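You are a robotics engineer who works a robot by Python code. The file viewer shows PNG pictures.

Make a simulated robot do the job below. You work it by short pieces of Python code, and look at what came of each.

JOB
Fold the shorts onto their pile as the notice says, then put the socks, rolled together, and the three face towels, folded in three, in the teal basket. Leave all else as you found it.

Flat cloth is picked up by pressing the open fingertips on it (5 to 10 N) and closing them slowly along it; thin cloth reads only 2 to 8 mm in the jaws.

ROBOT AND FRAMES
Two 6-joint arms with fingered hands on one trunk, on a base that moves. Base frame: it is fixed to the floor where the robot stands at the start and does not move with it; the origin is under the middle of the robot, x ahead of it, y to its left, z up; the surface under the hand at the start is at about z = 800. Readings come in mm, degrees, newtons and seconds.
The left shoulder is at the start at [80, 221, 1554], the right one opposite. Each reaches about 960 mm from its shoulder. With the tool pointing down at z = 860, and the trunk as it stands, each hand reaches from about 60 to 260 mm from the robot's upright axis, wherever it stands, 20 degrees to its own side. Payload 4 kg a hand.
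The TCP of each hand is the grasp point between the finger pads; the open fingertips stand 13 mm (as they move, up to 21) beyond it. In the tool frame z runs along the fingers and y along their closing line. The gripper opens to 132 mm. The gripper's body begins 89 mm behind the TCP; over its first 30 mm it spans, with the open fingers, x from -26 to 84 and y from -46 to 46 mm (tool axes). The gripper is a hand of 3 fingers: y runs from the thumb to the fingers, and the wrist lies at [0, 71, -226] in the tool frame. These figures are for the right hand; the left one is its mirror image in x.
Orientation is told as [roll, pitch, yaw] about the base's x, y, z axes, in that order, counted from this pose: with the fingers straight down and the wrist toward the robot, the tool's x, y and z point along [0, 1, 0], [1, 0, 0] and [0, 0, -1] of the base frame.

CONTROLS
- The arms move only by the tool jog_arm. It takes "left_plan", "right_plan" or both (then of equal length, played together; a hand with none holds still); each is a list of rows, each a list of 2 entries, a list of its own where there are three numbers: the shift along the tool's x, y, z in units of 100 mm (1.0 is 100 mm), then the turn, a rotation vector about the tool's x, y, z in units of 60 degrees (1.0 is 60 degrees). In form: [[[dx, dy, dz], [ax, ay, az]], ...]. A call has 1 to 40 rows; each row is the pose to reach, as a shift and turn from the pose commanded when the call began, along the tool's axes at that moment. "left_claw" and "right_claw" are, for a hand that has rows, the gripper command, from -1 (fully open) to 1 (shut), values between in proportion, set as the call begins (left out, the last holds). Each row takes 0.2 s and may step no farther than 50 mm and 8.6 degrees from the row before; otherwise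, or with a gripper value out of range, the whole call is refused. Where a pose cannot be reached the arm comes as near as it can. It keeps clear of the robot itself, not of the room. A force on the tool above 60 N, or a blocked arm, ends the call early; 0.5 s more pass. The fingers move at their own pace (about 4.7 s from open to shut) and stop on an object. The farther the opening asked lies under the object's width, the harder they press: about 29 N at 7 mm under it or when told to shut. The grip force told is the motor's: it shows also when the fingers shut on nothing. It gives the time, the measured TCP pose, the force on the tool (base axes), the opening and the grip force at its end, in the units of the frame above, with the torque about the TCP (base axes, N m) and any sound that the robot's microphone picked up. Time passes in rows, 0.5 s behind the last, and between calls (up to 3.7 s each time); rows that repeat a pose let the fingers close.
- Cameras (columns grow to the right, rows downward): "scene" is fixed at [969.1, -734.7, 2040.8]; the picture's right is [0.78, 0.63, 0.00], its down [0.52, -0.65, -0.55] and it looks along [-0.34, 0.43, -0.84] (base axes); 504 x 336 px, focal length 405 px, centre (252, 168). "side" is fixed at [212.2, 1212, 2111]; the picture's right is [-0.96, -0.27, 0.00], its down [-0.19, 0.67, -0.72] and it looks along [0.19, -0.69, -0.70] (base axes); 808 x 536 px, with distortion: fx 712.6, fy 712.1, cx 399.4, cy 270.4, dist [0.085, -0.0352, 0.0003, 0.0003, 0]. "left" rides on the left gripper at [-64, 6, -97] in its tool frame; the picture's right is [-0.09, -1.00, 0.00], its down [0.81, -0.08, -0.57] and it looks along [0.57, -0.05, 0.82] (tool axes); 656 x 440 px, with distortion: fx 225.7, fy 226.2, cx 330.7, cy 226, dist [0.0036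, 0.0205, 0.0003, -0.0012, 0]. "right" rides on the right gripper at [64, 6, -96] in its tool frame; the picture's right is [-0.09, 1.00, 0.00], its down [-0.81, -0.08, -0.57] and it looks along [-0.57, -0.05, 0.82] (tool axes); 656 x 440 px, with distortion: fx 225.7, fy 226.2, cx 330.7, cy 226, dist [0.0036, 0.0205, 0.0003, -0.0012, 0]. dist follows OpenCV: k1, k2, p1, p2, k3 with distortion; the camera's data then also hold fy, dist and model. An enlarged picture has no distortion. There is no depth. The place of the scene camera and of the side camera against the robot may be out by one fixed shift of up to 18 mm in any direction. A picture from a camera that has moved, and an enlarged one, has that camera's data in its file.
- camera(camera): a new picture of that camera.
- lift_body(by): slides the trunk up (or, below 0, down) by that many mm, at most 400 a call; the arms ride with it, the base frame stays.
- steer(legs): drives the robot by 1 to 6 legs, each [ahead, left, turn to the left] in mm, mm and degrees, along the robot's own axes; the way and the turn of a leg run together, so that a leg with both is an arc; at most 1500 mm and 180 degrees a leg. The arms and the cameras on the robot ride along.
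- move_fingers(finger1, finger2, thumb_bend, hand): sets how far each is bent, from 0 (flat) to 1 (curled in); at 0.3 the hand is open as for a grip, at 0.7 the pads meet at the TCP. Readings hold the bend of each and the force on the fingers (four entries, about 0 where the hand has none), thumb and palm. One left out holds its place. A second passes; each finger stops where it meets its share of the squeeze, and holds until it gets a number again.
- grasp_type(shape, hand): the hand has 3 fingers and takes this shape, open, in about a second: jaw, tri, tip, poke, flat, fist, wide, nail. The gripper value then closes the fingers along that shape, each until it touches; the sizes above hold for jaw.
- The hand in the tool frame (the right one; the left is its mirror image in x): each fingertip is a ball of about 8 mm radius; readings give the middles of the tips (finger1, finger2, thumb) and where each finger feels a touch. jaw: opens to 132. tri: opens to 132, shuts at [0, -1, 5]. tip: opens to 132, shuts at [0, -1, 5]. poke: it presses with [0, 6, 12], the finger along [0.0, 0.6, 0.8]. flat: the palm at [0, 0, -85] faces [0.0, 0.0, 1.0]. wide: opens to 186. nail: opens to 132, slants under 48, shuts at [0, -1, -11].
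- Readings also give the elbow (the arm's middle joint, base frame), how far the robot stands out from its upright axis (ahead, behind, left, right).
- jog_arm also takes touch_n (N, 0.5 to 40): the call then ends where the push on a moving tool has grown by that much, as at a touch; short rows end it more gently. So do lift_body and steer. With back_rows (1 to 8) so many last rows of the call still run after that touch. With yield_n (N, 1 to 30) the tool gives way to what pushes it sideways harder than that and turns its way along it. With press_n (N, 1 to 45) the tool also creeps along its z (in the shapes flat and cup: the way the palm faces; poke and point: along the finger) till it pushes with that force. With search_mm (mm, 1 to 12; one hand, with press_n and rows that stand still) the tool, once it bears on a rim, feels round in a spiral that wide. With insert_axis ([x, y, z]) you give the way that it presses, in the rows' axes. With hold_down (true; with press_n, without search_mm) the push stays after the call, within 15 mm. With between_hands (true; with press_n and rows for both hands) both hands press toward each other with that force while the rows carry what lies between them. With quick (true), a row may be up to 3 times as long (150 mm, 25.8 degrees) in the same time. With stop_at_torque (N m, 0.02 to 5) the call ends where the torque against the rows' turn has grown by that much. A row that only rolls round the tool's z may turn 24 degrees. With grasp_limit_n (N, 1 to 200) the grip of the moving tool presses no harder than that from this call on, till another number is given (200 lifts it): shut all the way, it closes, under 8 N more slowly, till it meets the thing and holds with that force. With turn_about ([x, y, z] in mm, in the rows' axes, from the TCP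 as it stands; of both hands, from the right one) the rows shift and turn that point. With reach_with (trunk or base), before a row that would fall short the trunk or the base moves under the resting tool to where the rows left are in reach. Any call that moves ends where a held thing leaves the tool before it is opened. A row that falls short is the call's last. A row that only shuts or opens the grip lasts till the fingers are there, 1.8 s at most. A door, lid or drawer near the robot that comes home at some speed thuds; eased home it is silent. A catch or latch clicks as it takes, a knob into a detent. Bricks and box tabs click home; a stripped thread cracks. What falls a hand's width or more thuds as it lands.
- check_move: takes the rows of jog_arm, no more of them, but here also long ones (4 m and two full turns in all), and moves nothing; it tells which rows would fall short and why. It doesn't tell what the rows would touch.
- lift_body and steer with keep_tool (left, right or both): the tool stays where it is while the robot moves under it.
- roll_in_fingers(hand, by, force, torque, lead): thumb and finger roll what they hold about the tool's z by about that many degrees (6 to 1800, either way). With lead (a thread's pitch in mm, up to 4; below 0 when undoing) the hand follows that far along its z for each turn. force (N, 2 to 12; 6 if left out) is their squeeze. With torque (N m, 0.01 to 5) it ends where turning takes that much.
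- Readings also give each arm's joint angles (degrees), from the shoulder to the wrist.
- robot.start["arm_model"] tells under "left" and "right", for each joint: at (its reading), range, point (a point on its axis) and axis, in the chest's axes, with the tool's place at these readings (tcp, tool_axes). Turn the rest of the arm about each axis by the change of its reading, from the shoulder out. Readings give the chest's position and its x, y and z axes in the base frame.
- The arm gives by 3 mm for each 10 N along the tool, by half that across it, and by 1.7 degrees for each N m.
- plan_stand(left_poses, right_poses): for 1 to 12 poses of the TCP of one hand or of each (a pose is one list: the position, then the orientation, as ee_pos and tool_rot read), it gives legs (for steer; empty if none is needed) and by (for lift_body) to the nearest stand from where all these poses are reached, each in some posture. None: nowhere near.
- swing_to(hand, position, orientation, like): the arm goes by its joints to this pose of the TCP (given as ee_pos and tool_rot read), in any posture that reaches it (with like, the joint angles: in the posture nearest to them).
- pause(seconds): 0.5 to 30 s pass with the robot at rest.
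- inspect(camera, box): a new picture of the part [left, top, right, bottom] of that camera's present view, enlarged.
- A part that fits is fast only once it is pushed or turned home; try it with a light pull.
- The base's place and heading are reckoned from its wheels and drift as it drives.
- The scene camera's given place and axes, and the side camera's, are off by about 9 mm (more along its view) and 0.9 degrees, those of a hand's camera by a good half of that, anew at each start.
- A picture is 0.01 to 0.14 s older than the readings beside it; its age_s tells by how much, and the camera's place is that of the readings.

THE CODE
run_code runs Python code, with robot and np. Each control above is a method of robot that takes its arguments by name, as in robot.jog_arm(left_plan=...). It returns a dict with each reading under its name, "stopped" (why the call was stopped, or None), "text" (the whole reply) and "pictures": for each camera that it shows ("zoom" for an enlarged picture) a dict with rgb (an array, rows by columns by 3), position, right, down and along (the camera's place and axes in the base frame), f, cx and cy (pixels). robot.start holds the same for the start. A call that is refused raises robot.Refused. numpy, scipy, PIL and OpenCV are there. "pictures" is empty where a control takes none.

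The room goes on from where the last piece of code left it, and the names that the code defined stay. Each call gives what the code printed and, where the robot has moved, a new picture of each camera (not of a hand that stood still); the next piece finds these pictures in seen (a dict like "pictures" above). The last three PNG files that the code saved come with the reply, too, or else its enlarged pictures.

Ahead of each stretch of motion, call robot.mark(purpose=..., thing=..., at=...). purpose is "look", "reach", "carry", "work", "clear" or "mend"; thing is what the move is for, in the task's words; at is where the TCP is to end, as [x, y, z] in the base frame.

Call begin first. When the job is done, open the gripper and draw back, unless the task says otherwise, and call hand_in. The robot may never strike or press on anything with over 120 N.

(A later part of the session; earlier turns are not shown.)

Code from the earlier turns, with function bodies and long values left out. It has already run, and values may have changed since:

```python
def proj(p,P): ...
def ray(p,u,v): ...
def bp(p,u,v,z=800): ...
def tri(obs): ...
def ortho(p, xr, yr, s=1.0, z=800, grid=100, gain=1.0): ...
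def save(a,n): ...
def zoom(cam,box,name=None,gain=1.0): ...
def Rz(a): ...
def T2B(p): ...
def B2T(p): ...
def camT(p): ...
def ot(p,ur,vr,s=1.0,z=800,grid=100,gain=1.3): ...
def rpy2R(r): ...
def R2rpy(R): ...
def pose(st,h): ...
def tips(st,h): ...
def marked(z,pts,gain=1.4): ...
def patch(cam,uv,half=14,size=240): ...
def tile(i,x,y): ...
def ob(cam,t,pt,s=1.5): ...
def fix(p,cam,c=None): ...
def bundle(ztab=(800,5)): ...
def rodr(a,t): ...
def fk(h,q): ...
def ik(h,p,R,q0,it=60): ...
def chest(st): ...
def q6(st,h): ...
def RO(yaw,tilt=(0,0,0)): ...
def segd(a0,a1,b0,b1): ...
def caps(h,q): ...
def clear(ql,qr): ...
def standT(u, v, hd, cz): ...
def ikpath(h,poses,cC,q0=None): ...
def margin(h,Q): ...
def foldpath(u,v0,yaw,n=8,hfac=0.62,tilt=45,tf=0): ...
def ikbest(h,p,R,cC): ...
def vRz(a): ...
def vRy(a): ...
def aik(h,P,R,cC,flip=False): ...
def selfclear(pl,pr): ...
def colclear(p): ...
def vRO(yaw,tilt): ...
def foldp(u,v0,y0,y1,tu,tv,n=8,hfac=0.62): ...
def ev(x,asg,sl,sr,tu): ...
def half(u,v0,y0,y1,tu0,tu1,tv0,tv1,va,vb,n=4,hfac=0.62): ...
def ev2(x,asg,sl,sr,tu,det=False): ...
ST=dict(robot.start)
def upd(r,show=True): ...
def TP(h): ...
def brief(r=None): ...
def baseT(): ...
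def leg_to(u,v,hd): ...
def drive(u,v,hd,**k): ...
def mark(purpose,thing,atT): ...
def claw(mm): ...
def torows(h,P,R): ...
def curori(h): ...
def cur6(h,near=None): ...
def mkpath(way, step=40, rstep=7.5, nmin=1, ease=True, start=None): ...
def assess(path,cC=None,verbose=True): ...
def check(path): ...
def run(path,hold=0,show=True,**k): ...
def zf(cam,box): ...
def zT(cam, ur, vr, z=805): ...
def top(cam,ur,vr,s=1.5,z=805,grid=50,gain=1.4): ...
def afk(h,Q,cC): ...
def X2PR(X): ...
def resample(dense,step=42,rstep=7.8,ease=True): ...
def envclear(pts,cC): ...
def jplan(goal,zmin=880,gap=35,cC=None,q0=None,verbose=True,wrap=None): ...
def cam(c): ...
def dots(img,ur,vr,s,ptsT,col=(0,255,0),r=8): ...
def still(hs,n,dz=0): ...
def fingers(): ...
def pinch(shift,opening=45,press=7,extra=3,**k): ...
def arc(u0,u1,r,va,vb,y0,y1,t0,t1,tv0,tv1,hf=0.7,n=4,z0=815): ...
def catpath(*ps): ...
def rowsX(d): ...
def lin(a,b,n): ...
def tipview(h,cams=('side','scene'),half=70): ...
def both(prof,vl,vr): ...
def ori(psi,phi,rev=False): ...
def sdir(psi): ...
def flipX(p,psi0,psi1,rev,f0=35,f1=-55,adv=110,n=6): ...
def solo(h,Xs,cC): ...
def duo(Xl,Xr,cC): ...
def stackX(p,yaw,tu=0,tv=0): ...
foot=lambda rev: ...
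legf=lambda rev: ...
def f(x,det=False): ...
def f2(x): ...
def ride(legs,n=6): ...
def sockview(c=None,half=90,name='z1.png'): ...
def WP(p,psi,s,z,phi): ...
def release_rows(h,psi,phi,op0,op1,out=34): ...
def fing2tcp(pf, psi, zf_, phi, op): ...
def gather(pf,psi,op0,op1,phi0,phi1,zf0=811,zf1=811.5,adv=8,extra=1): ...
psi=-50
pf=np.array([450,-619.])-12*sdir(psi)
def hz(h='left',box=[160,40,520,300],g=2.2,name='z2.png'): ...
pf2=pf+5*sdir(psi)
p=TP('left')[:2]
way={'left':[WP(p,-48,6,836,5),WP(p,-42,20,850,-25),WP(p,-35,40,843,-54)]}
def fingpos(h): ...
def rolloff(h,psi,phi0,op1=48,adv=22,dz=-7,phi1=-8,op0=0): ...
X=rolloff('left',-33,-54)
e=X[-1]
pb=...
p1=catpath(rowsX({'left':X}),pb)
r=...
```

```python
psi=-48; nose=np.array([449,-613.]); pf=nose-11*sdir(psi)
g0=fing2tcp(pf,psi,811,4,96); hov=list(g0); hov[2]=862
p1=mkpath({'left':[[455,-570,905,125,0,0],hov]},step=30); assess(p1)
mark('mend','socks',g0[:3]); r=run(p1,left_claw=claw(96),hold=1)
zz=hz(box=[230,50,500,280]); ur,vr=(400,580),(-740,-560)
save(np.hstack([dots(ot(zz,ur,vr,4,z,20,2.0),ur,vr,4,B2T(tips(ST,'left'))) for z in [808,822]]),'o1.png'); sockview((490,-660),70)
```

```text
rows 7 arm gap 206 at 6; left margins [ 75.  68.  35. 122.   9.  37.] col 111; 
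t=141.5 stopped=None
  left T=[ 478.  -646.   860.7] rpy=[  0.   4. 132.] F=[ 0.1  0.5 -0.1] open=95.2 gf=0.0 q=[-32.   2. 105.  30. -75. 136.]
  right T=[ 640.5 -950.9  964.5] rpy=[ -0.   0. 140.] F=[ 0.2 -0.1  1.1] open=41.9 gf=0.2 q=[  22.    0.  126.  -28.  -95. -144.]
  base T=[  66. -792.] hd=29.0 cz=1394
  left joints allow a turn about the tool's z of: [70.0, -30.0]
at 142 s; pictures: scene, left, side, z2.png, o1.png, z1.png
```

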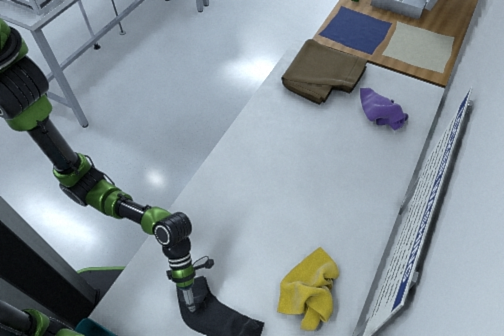

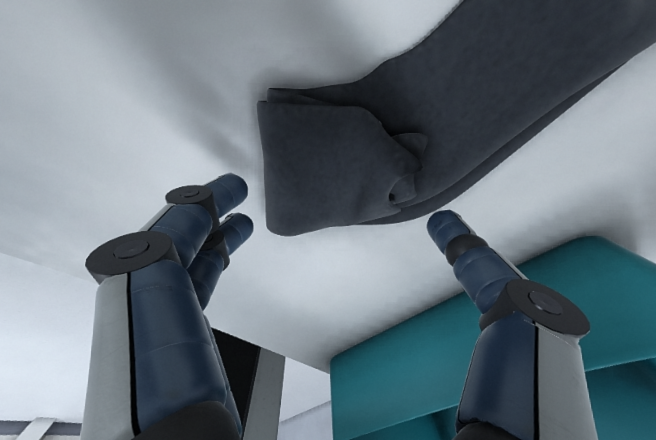

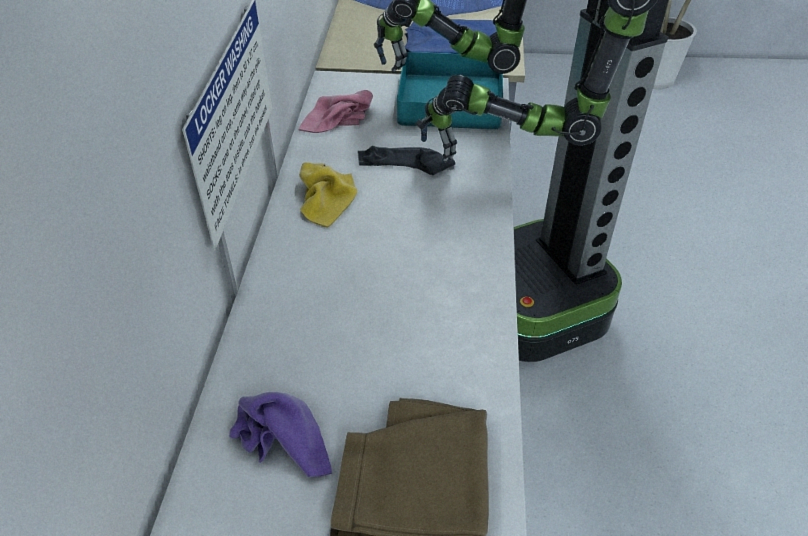

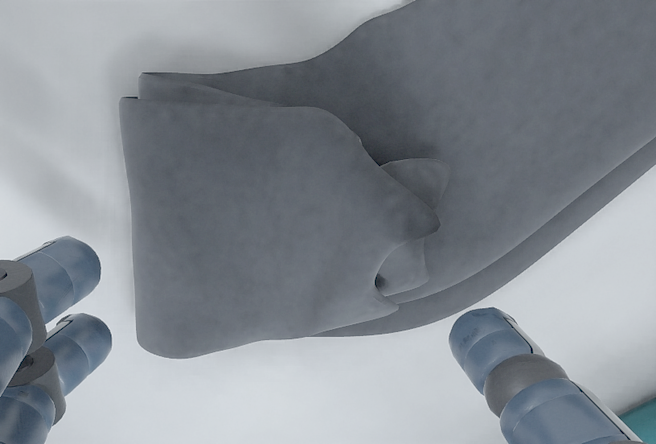

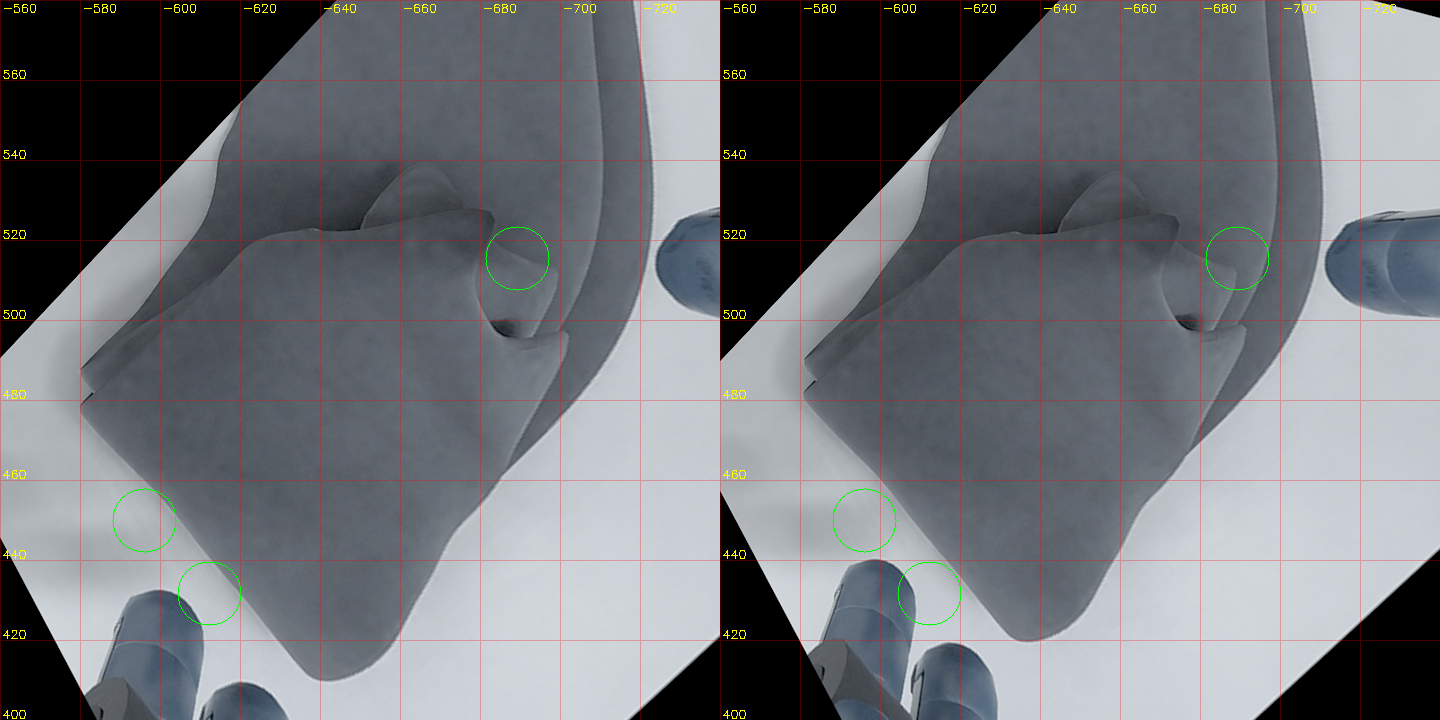

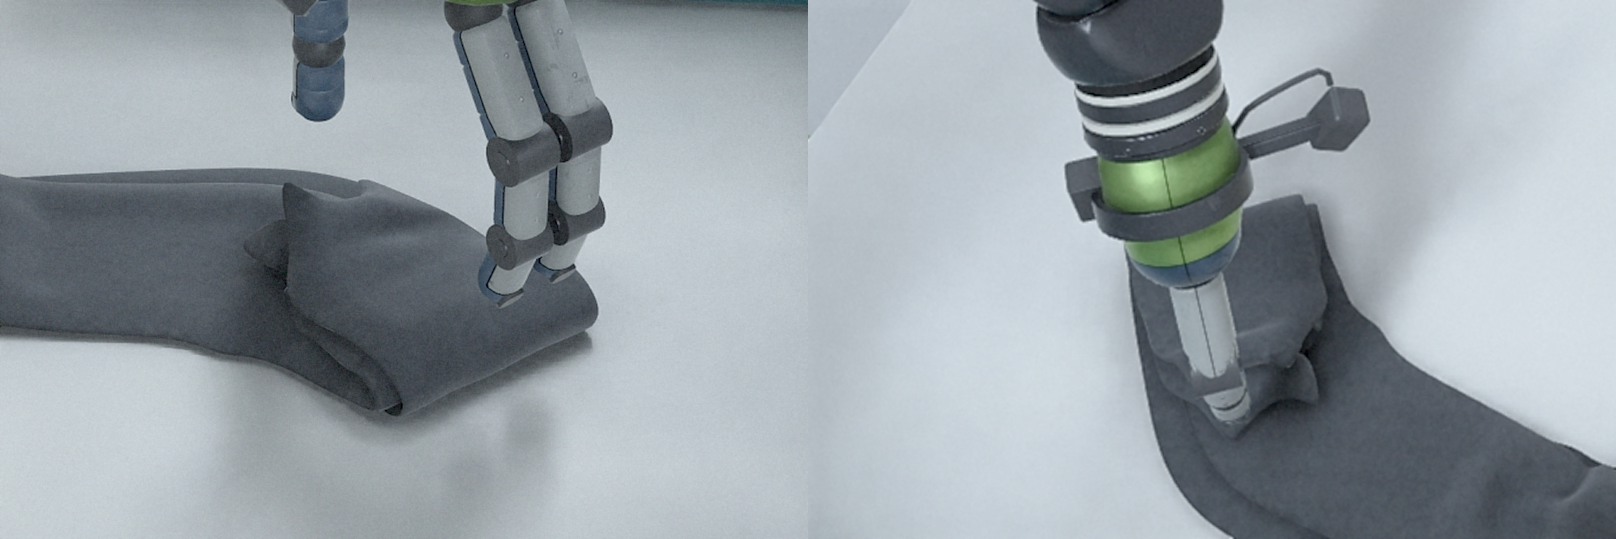

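```python
psi=-46; nose=np.array([447,-612.]); g=nose+43*sdir(psi); print(g)
path=jplan({'left':[430,-440,930,112,0,0],'right':[*g,862,*ori(psi,0,True)]},zmin=900,gap=45); r=check(path)
p=g+22*sdir(psi)
test=mkpath({'right':[WP(p,-35,5,838,-8),WP(p,-20,22,852,-32),WP(p,-8,44,842,-54)]},start={'right':np.array(WP(p,psi,0,817,0))},step=20)
D=aik('right',*test['right'],chest(ST)); print(D[1].min(0))
if 'every row' in r['text']:
    mark('reach','socks',[*g,818]); r=run(path,right_claw=claw(52),left_claw=claw(60))
    zz=hz('right',box=[180,50,480,290]); ur,vr=(400,580),(-740,-560)
    save(np.hstack([dots(ot(zz,ur,vr,4,z,20,2.0),ur,vr,4,B2T(tips(ST,'right'))) for z in [808,822]]),'o1.png')
```

```text
[ 476.9 -642.9]
rows 11 arm gap 46 at 10; left margins [ 76.  68.  30. 110.   1.  38.] col 111; right margins [ 73.  63.  22. 117.   0.  31.] col 104; 
left goal q [  -2.    9.  109.   45. -114.  105.] env 60 [[478.0, -637.0, 878.0], [458.0, -551.0, 939.0], [438.0, -466.0, 922.0]]
right goal q [ -34.    4.  103.  -42. -115.  -87.] env 35 [[635.0, -936.0, 961.0], [569.0, -802.0, 952.0], [502.0, -676.0, 899.0]]
every row is in reach
left fingertips at the last pose, as now bent (base frame): [[480.0, -304.0, 925.0], [460.0, -317.0, 925.0], [530.0, -406.0, 926.0]]
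right fingertips at the last pose, as now bent (base frame): [[551.0, -543.0, 859.0], [565.0, -523.0, 859.0], [604.0, -566.0, 860.0]]
[ 77.8  66.2  41.3 125.4   9.6  32.6]
t=144.7 stopped=None
  left T=[ 428.7 -439.4  930.9] rpy=[  0.   0. 112.] F=[-0.  -0.1 -0.7] open=59.5 gf=0.0 q=[  -2.    8.  110.   45. -114.  106.]
  right T=[ 476.4 -642.   862.8] rpy=[  0.  -0. 134.] F=[-0.2  0.3  0.1] open=52.5 gf=0.0 q=[ -34.    3.  104.  -42. -115.  -87.]
  base T=[  66. -792.] hd=29.0 cz=1394
  left joints allow a turn about the tool's z of: [0.0, -70.0] | right joints allow a turn about the tool's z of: [0.0, -90.0]
at 145 s; pictures: scene, right, left, side, z2.png, o1.png
```

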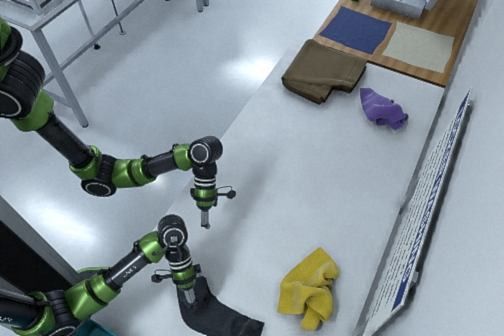

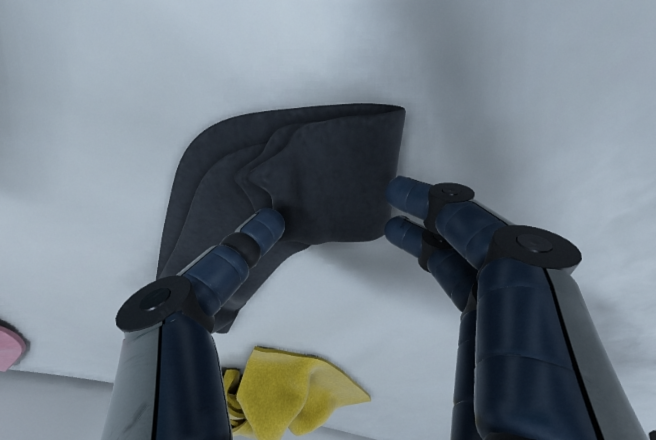

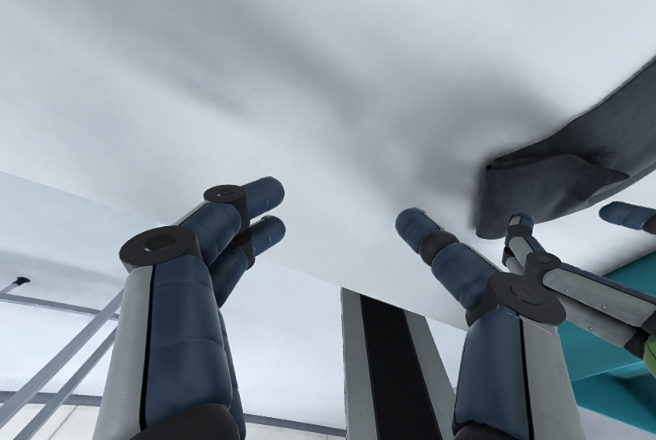

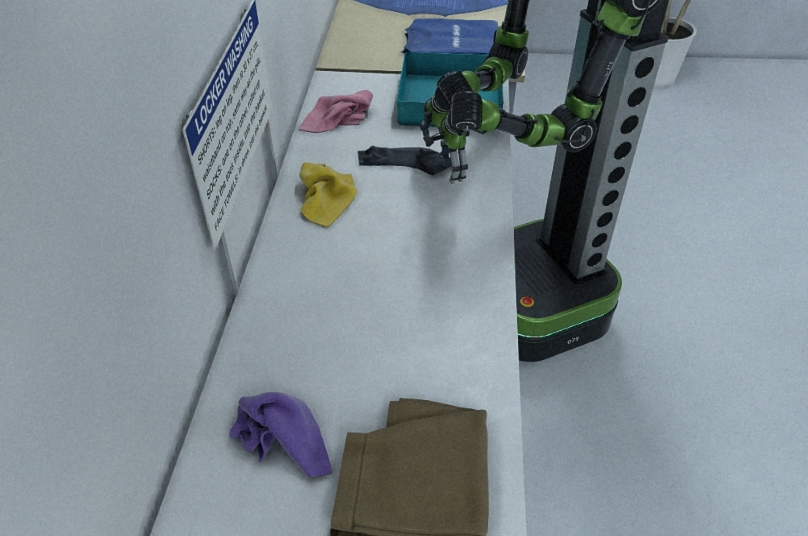

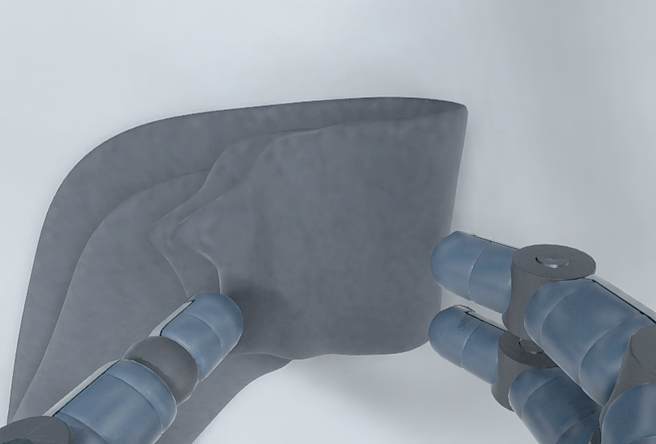

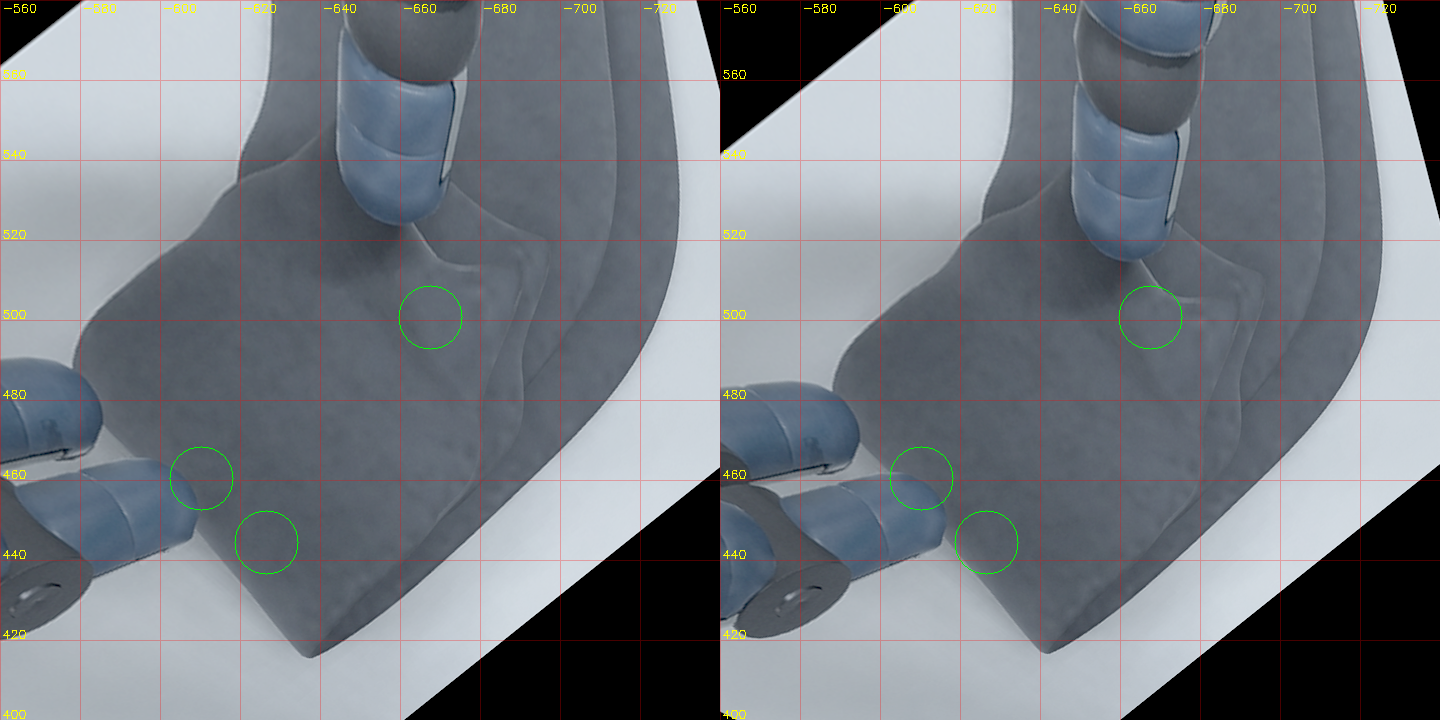

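```python
g=nose+39.5*sdir(psi)
X=np.vstack([lin(cur6('right',134),[*g,858,134,0,0],2),lin([*g,858,134,0,0],[*g,832,134,0,0],3)])
r=run(rowsX({'right':X}),right_claw=claw(45),show=False)
r=upd(robot.jog_arm(**still(['right'],6,9),press_n=7),False); print(TP('right'),ST['right_force']); hz('right',name='z3.png')
r=pinch({'right':tuple(15*sdir(psi))},opening=45,extra=2); hz('right'); sockview(TP('right')[:2])
```

```text
[ 473.1 -640.5  821.9] [-0.4, 1.0, 3.9]
t=150.8 stopped=None
  left T=[ 428.9 -440.   930.3] rpy=[  0.   0. 112.] F=[-0.5  0.1 -0.3] open=59.5 gf=0.0 q=[  -2.    8.  110.   45. -114.  106.]
  right T=[ 484.  -651.   821.5] rpy=[  0.   0. 134.] F=[-1.4  0.7  5.7] open=4.9 gf=29.2 q=[ -33.    2.   99.  -41. -109.  -84.]
  base T=[  66. -792.] hd=29.0 cz=1394
  right joints allow a turn about the tool's z of: [10.0, -90.0]
left tips [[426.0, -400.0, 925.0], [404.0, -409.0, 924.0], [443.0, -476.0, 927.0]] ff [0.0, 0.1, 0.0, 0.1, 0.0, 0.1]
right tips [[470.0, -654.0, 817.0], [487.0, -637.0, 816.0], [494.0, -661.0, 818.0]] ff [0.0, 0.1, 0.1, 0.0, 0.0, 0.0]
at 152 s; pictures: scene, right, side, z3.png, z2.png, z1.png
```

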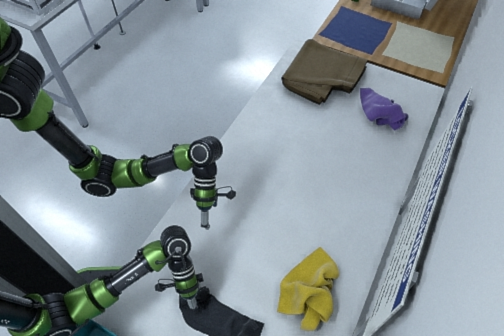

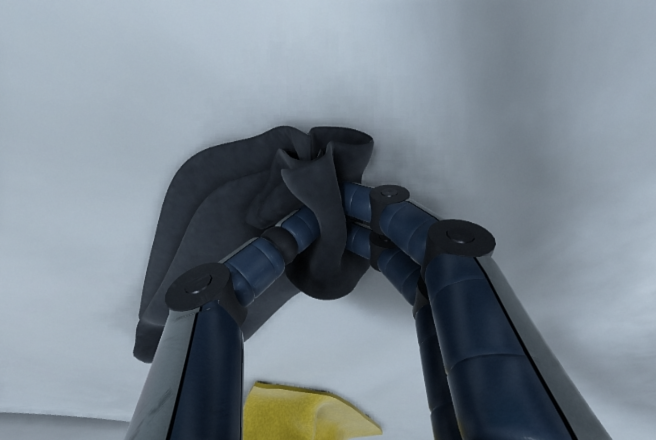

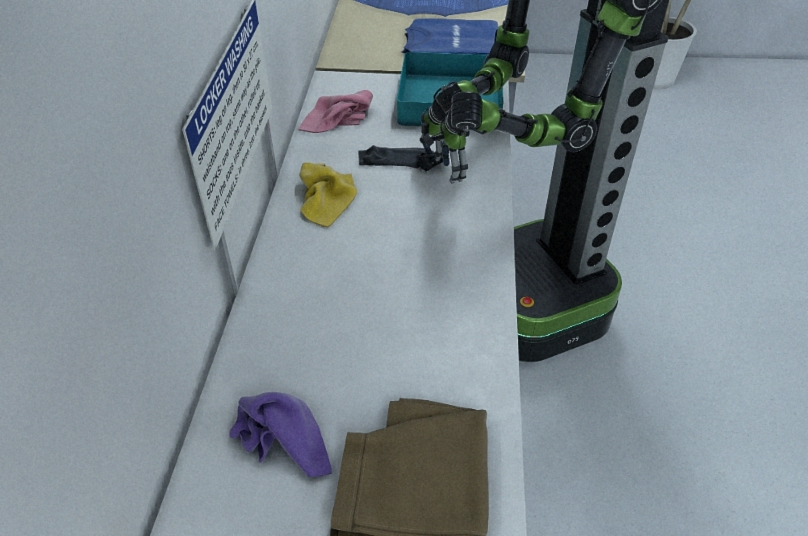

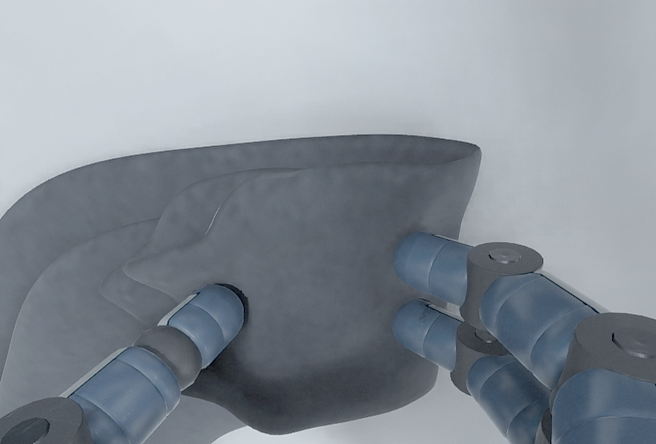

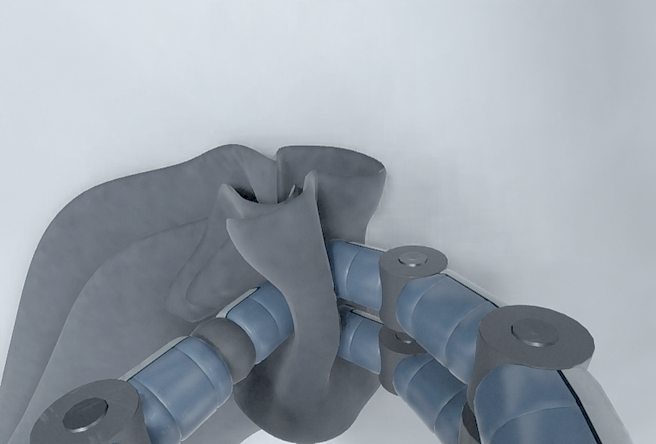

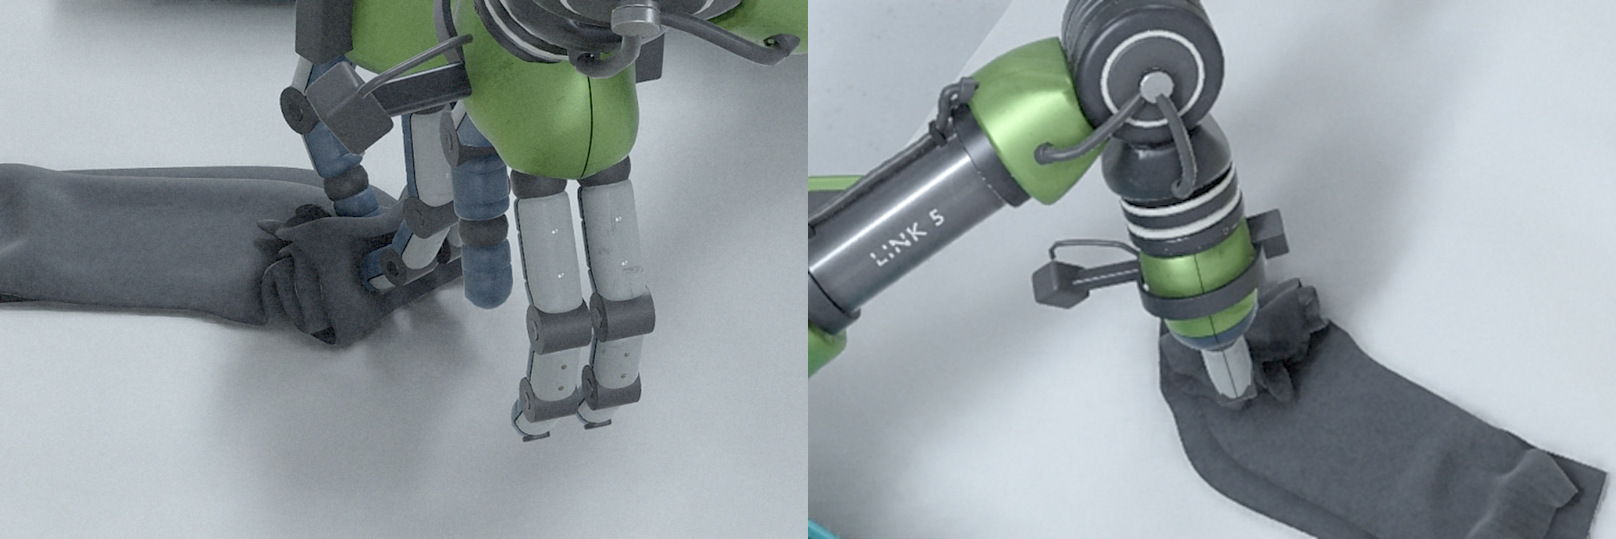

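```python
way={'right':[[487,-656,843,*ori(-38,-8,True)],[508,-668,860,*ori(-22,-32,True)],[538,-673,843,*ori(-10,-58,True)]]}
p1=mkpath(way,step=20,rstep=7.5); assess(p1); r=check(p1)
if 'every row' in r['text']:
    mark('work','socks',way['right'][-1][:3]); r=run(p1); hz('right'); sockview(TP('right')[:2])
```

```text
rows 11 arm gap 65 at 0; right margins [ 77.  66.  40. 126.   8.  32.] col 109; 
every row is in reach
right fingertips at the last pose, as now bent (base frame): [[639.0, -581.0, 846.0], [638.0, -557.0, 845.0], [651.0, -570.0, 828.0]]
t=157.6 stopped=None
  left T=[ 428.9 -440.4  930.5] rpy=[  0.   0. 112.] F=[-0.1  0.  -0.1] open=59.5 gf=0.2 q=[  -2.    8.  110.   45. -114.  106.]
  right T=[ 537.6 -674.6  841.9] rpy=[  0. -58. 170.] F=[-1.5  1.8  2.2] open=6.0 gf=29.8 q=[  -0.   20.   72.   12. -105. -139.]
  base T=[  66. -792.] hd=29.0 cz=1394
  right joints allow a turn about the tool's z of: [30.0, -40.0]
at 159 s; pictures: scene, right, side, z2.png, z1.png
```

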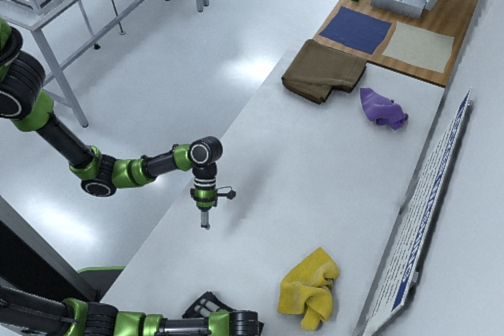

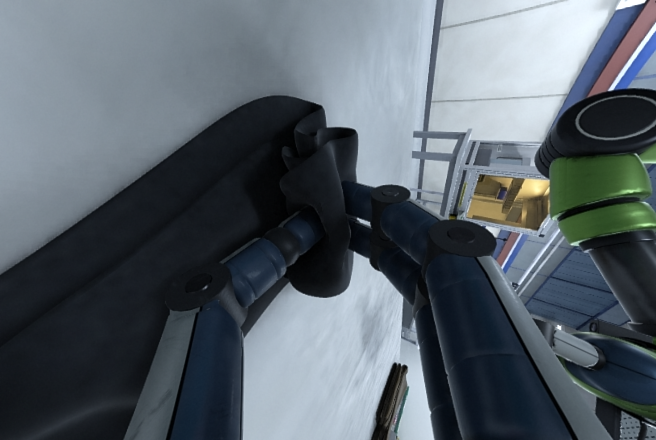

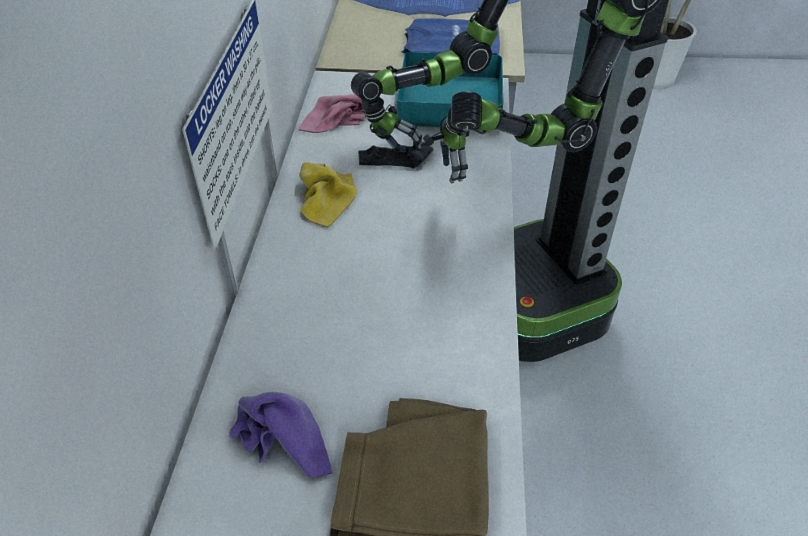

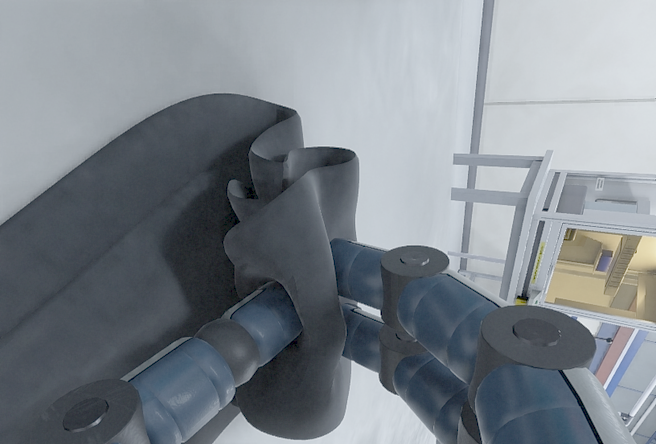

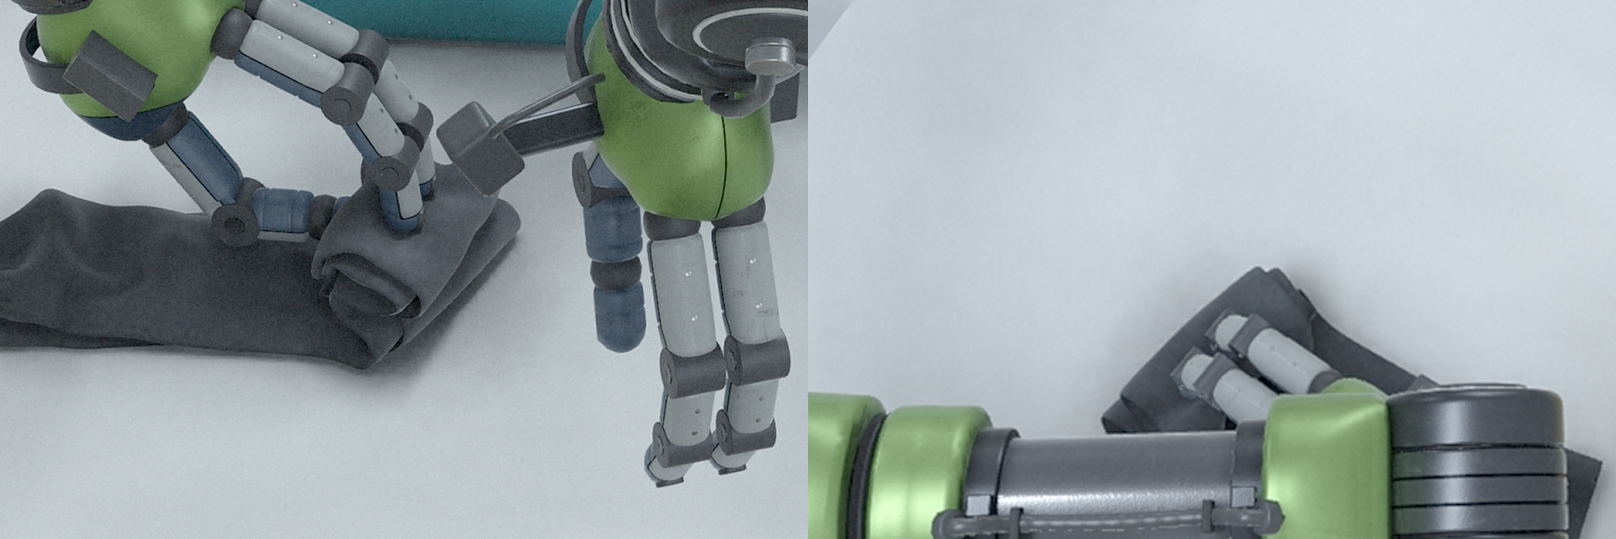

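```python
psi=-10; f0=fingpos('right'); print(f0)
X=[]
for t in np.arange(1,7)/6: X.append(fing2tcp(f0[:2]+5*t*sdir(psi),psi,f0[2]-1*t,-58+(58-24)*t,6+(34-6)*t))
for t in np.arange(1,6)/5: X.append(fing2tcp(f0[:2]+(5+4*t)*sdir(psi),psi,f0[2]-1+(829-f0[2]+1)*t,-24+32*t,34))
p1=rowsX({'right':np.array(X)}); assess(p1)
r=run(p1,right_claw=claw(34),show=False); print(ST['right_force'],fingpos('right'))
r=upd(robot.jog_arm(**still(['right'],5,0),press_n=14)); fingers(); hz('right'); sockview(TP('right')[:2])
```

```text
[ 529.1 -672.8  845.2]
rows 11 arm gap 111 at 10; right margins [ 83.  63.  42. 121.  13.  33.] col 102; 
[-1.5, -0.4, 3.7] [ 537.3 -672.7  829.4]
t=167.1 stopped=None
  left T=[ 428.4 -440.3  930.5] rpy=[  0.   0. 112.] F=[-0.2  0.1 -0.2] open=59.5 gf=0.0 q=[  -2.    8.  110.   45. -114.  106.]
  right T=[ 562.4 -676.6  833.7] rpy=[  0.   8. 170.] F=[-2.1 -1.6 11.1] open=34.6 gf=0.0 q=[ -24.   -3.  105.  -43.  -78. -117.]
  base T=[  66. -792.] hd=29.0 cz=1394
  right joints allow a turn about the tool's z of: [60.0, -40.0]
left tips [[426.0, -400.0, 925.0], [403.0, -410.0, 925.0], [443.0, -477.0, 927.0]] ff [0.1, 0.0, 0.0, 0.0, 0.0, 0.1]
right tips [[537.0, -684.0, 826.0], [542.0, -660.0, 826.0], [588.0, -682.0, 834.0]] ff [0.1, 0.0, 0.0, 0.1, 0.1, 0.0]
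at 168 s; pictures: scene, right, side, z2.png, z1.png
```

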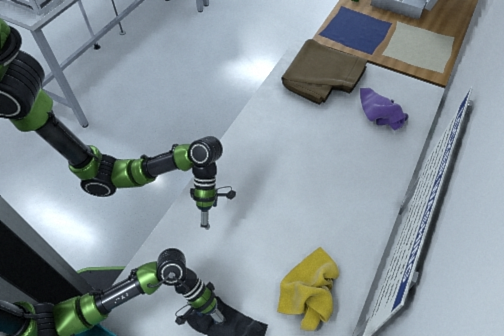

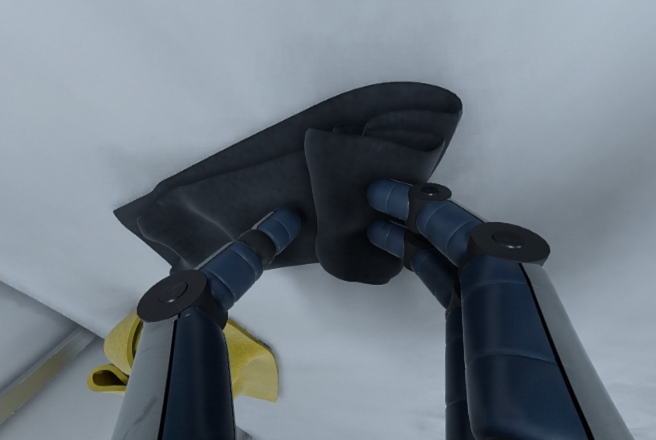

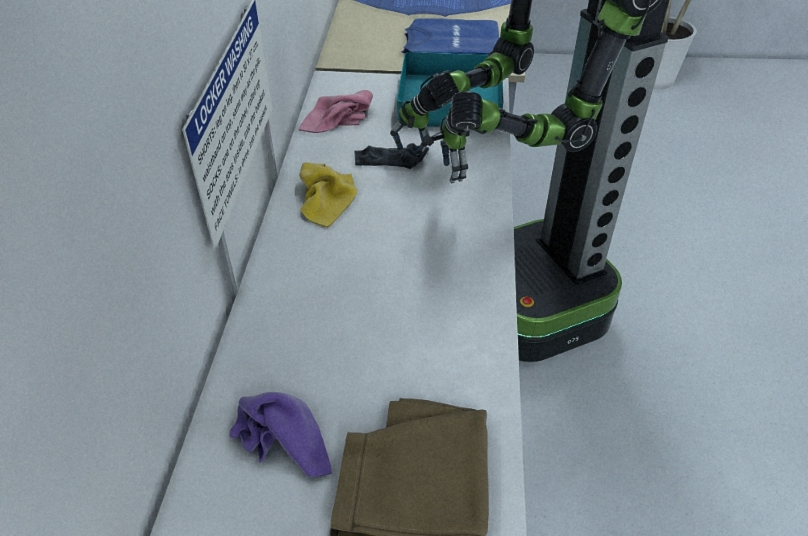

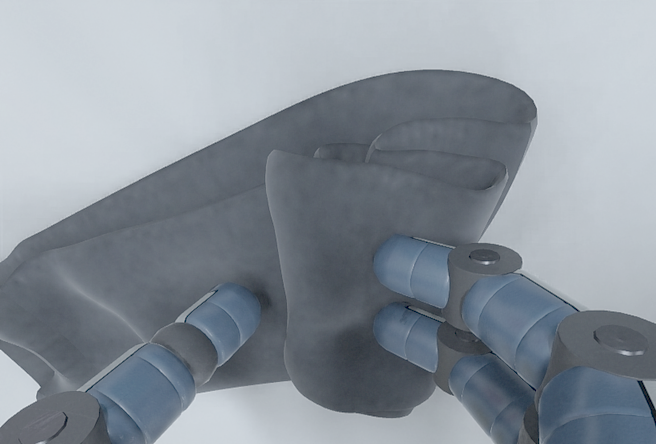

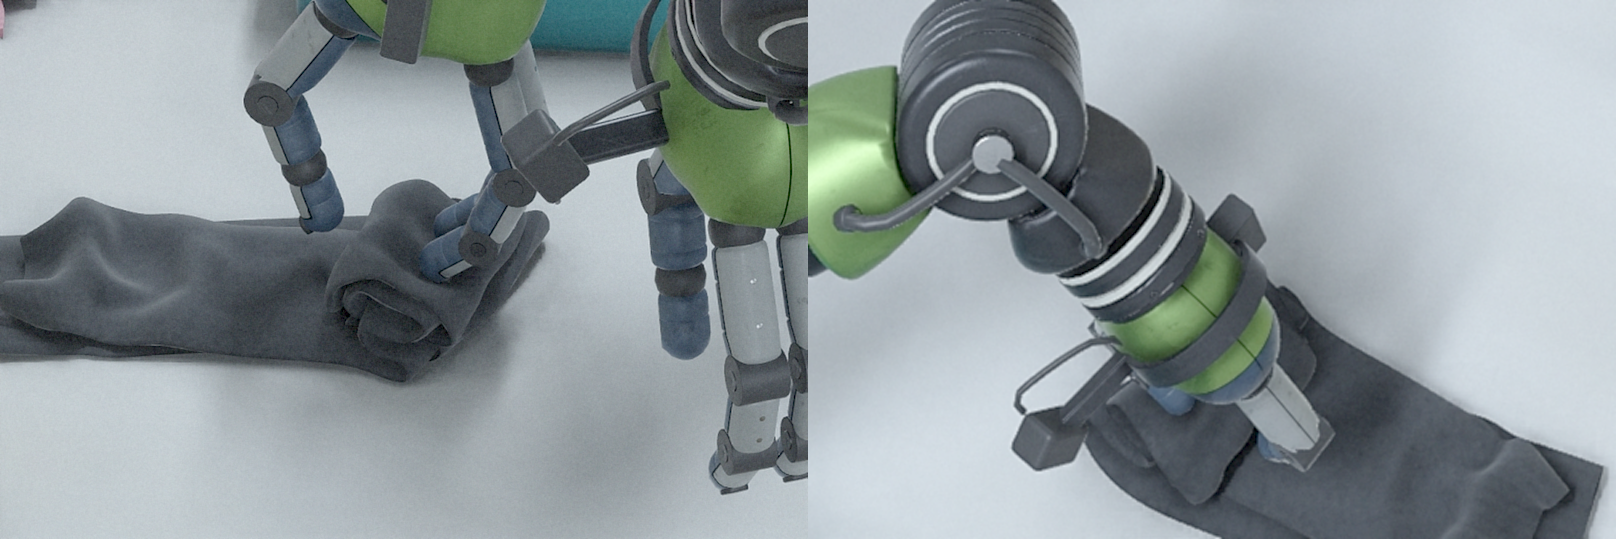

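```python
def thumb2tcp(pt,psi,zt,phi,op):
    y=op/2+8.5; a=np.radians(phi)
    return WP(pt,psi,-y*np.cos(a)-4*np.sin(a),zt-y*np.sin(a)+4*np.cos(a),phi)
pt=np.array([585,-680.]); psi=-12
X=[thumb2tcp(pt,psi,zt,ph,op) for zt,ph,op in [(834,1,35),(835,-6,39),(835,-12,44),(835,-15,50),(834,-14,55),(832,-11,61),(830,-6,66),(828,-1,72),(826,4,76),(825,8,78)]]
p1=rowsX({'right':np.array(X)}); assess(p1)
mark('work','socks',X[-1][:3]); r=run(p1,right_claw=claw(78)); fingers(); hz('right',box=[200,40,520,300]); sockview(TP('right')[:2])
```

```text
rows 10 arm gap 98 at 9; right margins [ 79.  62.  43. 119.  24.  43.] col 100; 
t=171.0 stopped=None
  left T=[ 428.5 -440.4  930.4] rpy=[  0.   0. 112.] F=[ 0.2 -0.2 -0.3] open=59.5 gf=0.1 q=[  -2.    8.  110.   45. -114.  106.]
  right T=[ 538.4 -670.6  825.2] rpy=[ -0.   7. 168.] F=[-1.8 -3.2 19.7] open=75.4 gf=0.0 q=[ -27.   -4.  104.  -43.  -82. -112.]
  base T=[  66. -792.] hd=29.0 cz=1394
  right joints allow a turn about the tool's z of: [50.0, -50.0]
left tips [[426.0, -400.0, 925.0], [403.0, -410.0, 925.0], [443.0, -477.0, 927.0]] ff [0.0, 0.0, 0.0, 0.1, 0.0, 0.0]
right tips [[491.0, -672.0, 816.0], [497.0, -650.0, 816.0], [585.0, -681.0, 826.0]] ff [0.0, 0.0, 0.0, 0.0, 0.2, 0.0]
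at 171 s; pictures: scene, right, side, z2.png, z1.png
```

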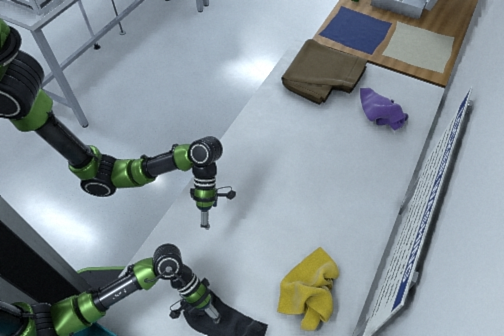

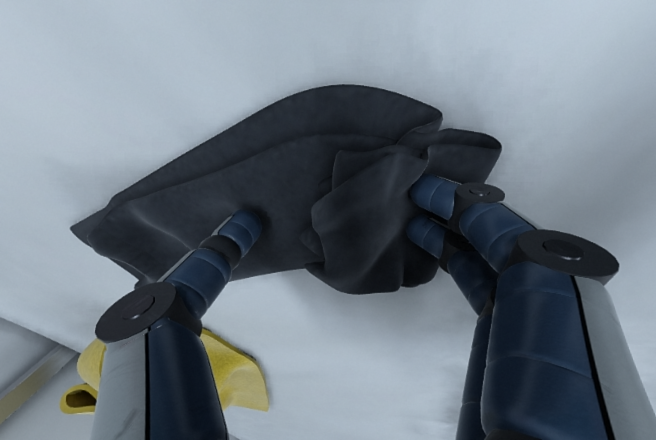

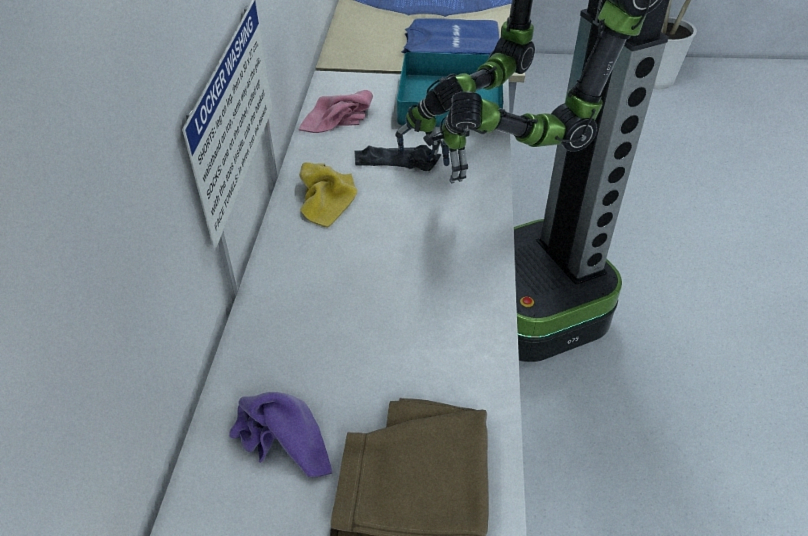

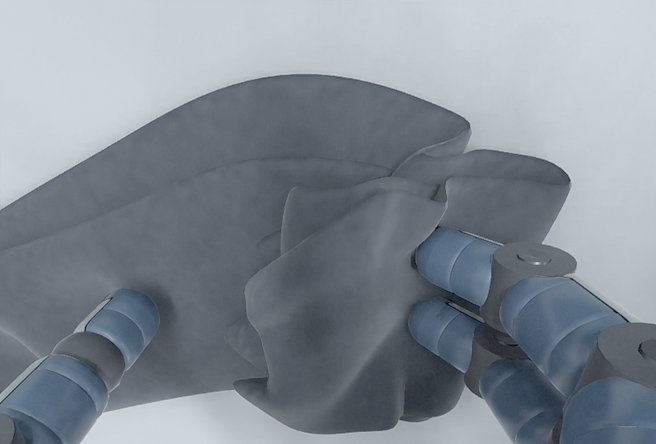

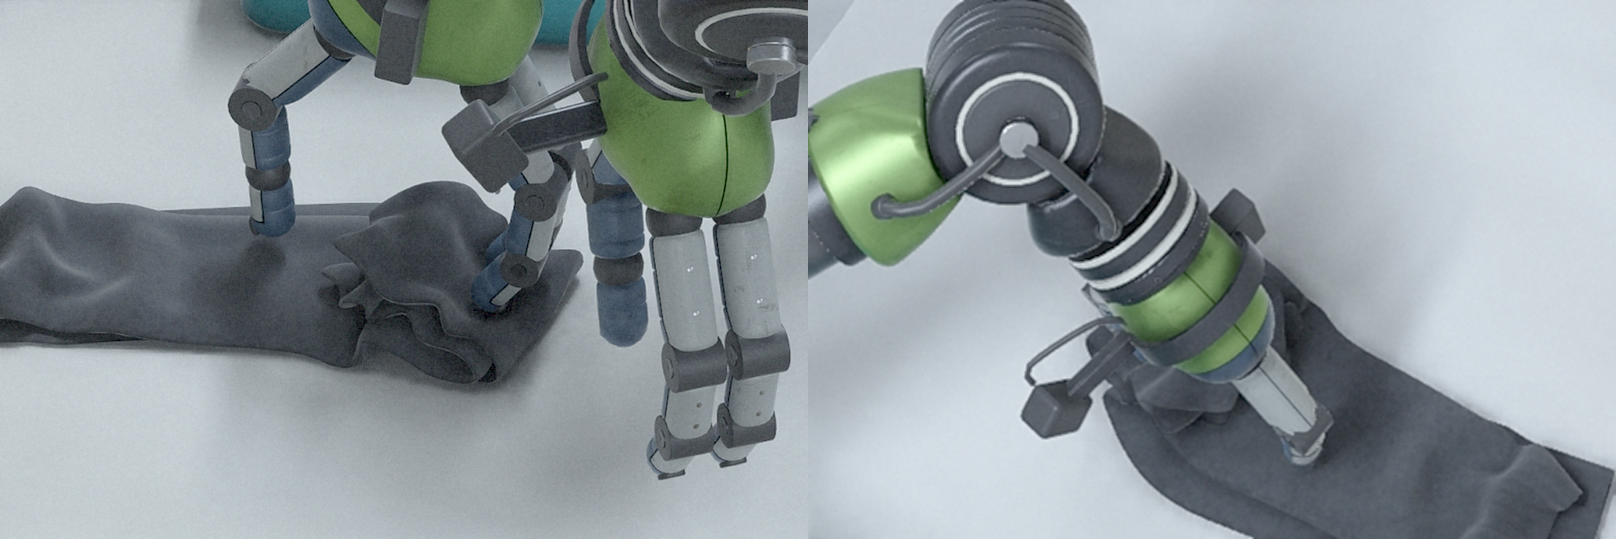

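```python
f0=fingpos('right'); psi=-16; print(f0)
X=[fing2tcp(f0[:2],ps,f0[2]+dz,ph,op) for ps,dz,ph,op in [(-13,1.5,13,70),(-14,2,19,64),(-15,2,22,58),(-16,2,22,53),(-16,2,17,50),(-16,2,10,50),(-16,2,4,50),(-16,2,1,50)]]
mark('mend','socks',X[-1][:3]); r=run(rowsX({'right':np.array(X)}),right_claw=claw(50),show=False); print(ST['right_force']); hz('right',box=[200,40,520,300],name='z3.png')
r=upd(robot.jog_arm(**still(['right'],3,0),press_n=8),False); print(TP('right'),ST['right_force'])
r=pinch({'right':tuple(18*sdir(psi))},opening=50,extra=2,press=7); hz('right'); sockview(TP('right')[:2])
```

```text
[ 493.9 -660.8  815.8]
[3.4, -1.0, 15.9]
[ 526.5 -669.4  822.8] [-0.3, 0.5, 7.4]
t=177.9 stopped=None
  left T=[ 428.5 -440.2  930.5] rpy=[  0.   0. 112.] F=[-0.3  0.1 -0.1] open=59.5 gf=0.0 q=[  -2.    8.  110.   45. -114.  106.]
  right T=[ 542.5 -674.6  822.4] rpy=[ -0.   2. 164.] F=[-2.6  0.3  8.2] open=3.4 gf=26.4 q=[ -24.   -2.  103.  -39.  -84. -113.]
  base T=[  66. -792.] hd=29.0 cz=1394
  right joints allow a turn about the tool's z of: [50.0, -50.0]
left tips [[426.0, -400.0, 925.0], [403.0, -410.0, 925.0], [443.0, -476.0, 927.0]] ff [0.1, 0.1, 0.0, 0.0, 0.1, 0.1]
right tips [[528.0, -683.0, 816.0], [533.0, -660.0, 817.0], [553.0, -678.0, 818.0]] ff [0.0, 0.0, 0.1, 0.0, 0.0, 0.1]
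at 178 s; pictures: scene, right, side, z3.png, z2.png, z1.png
```

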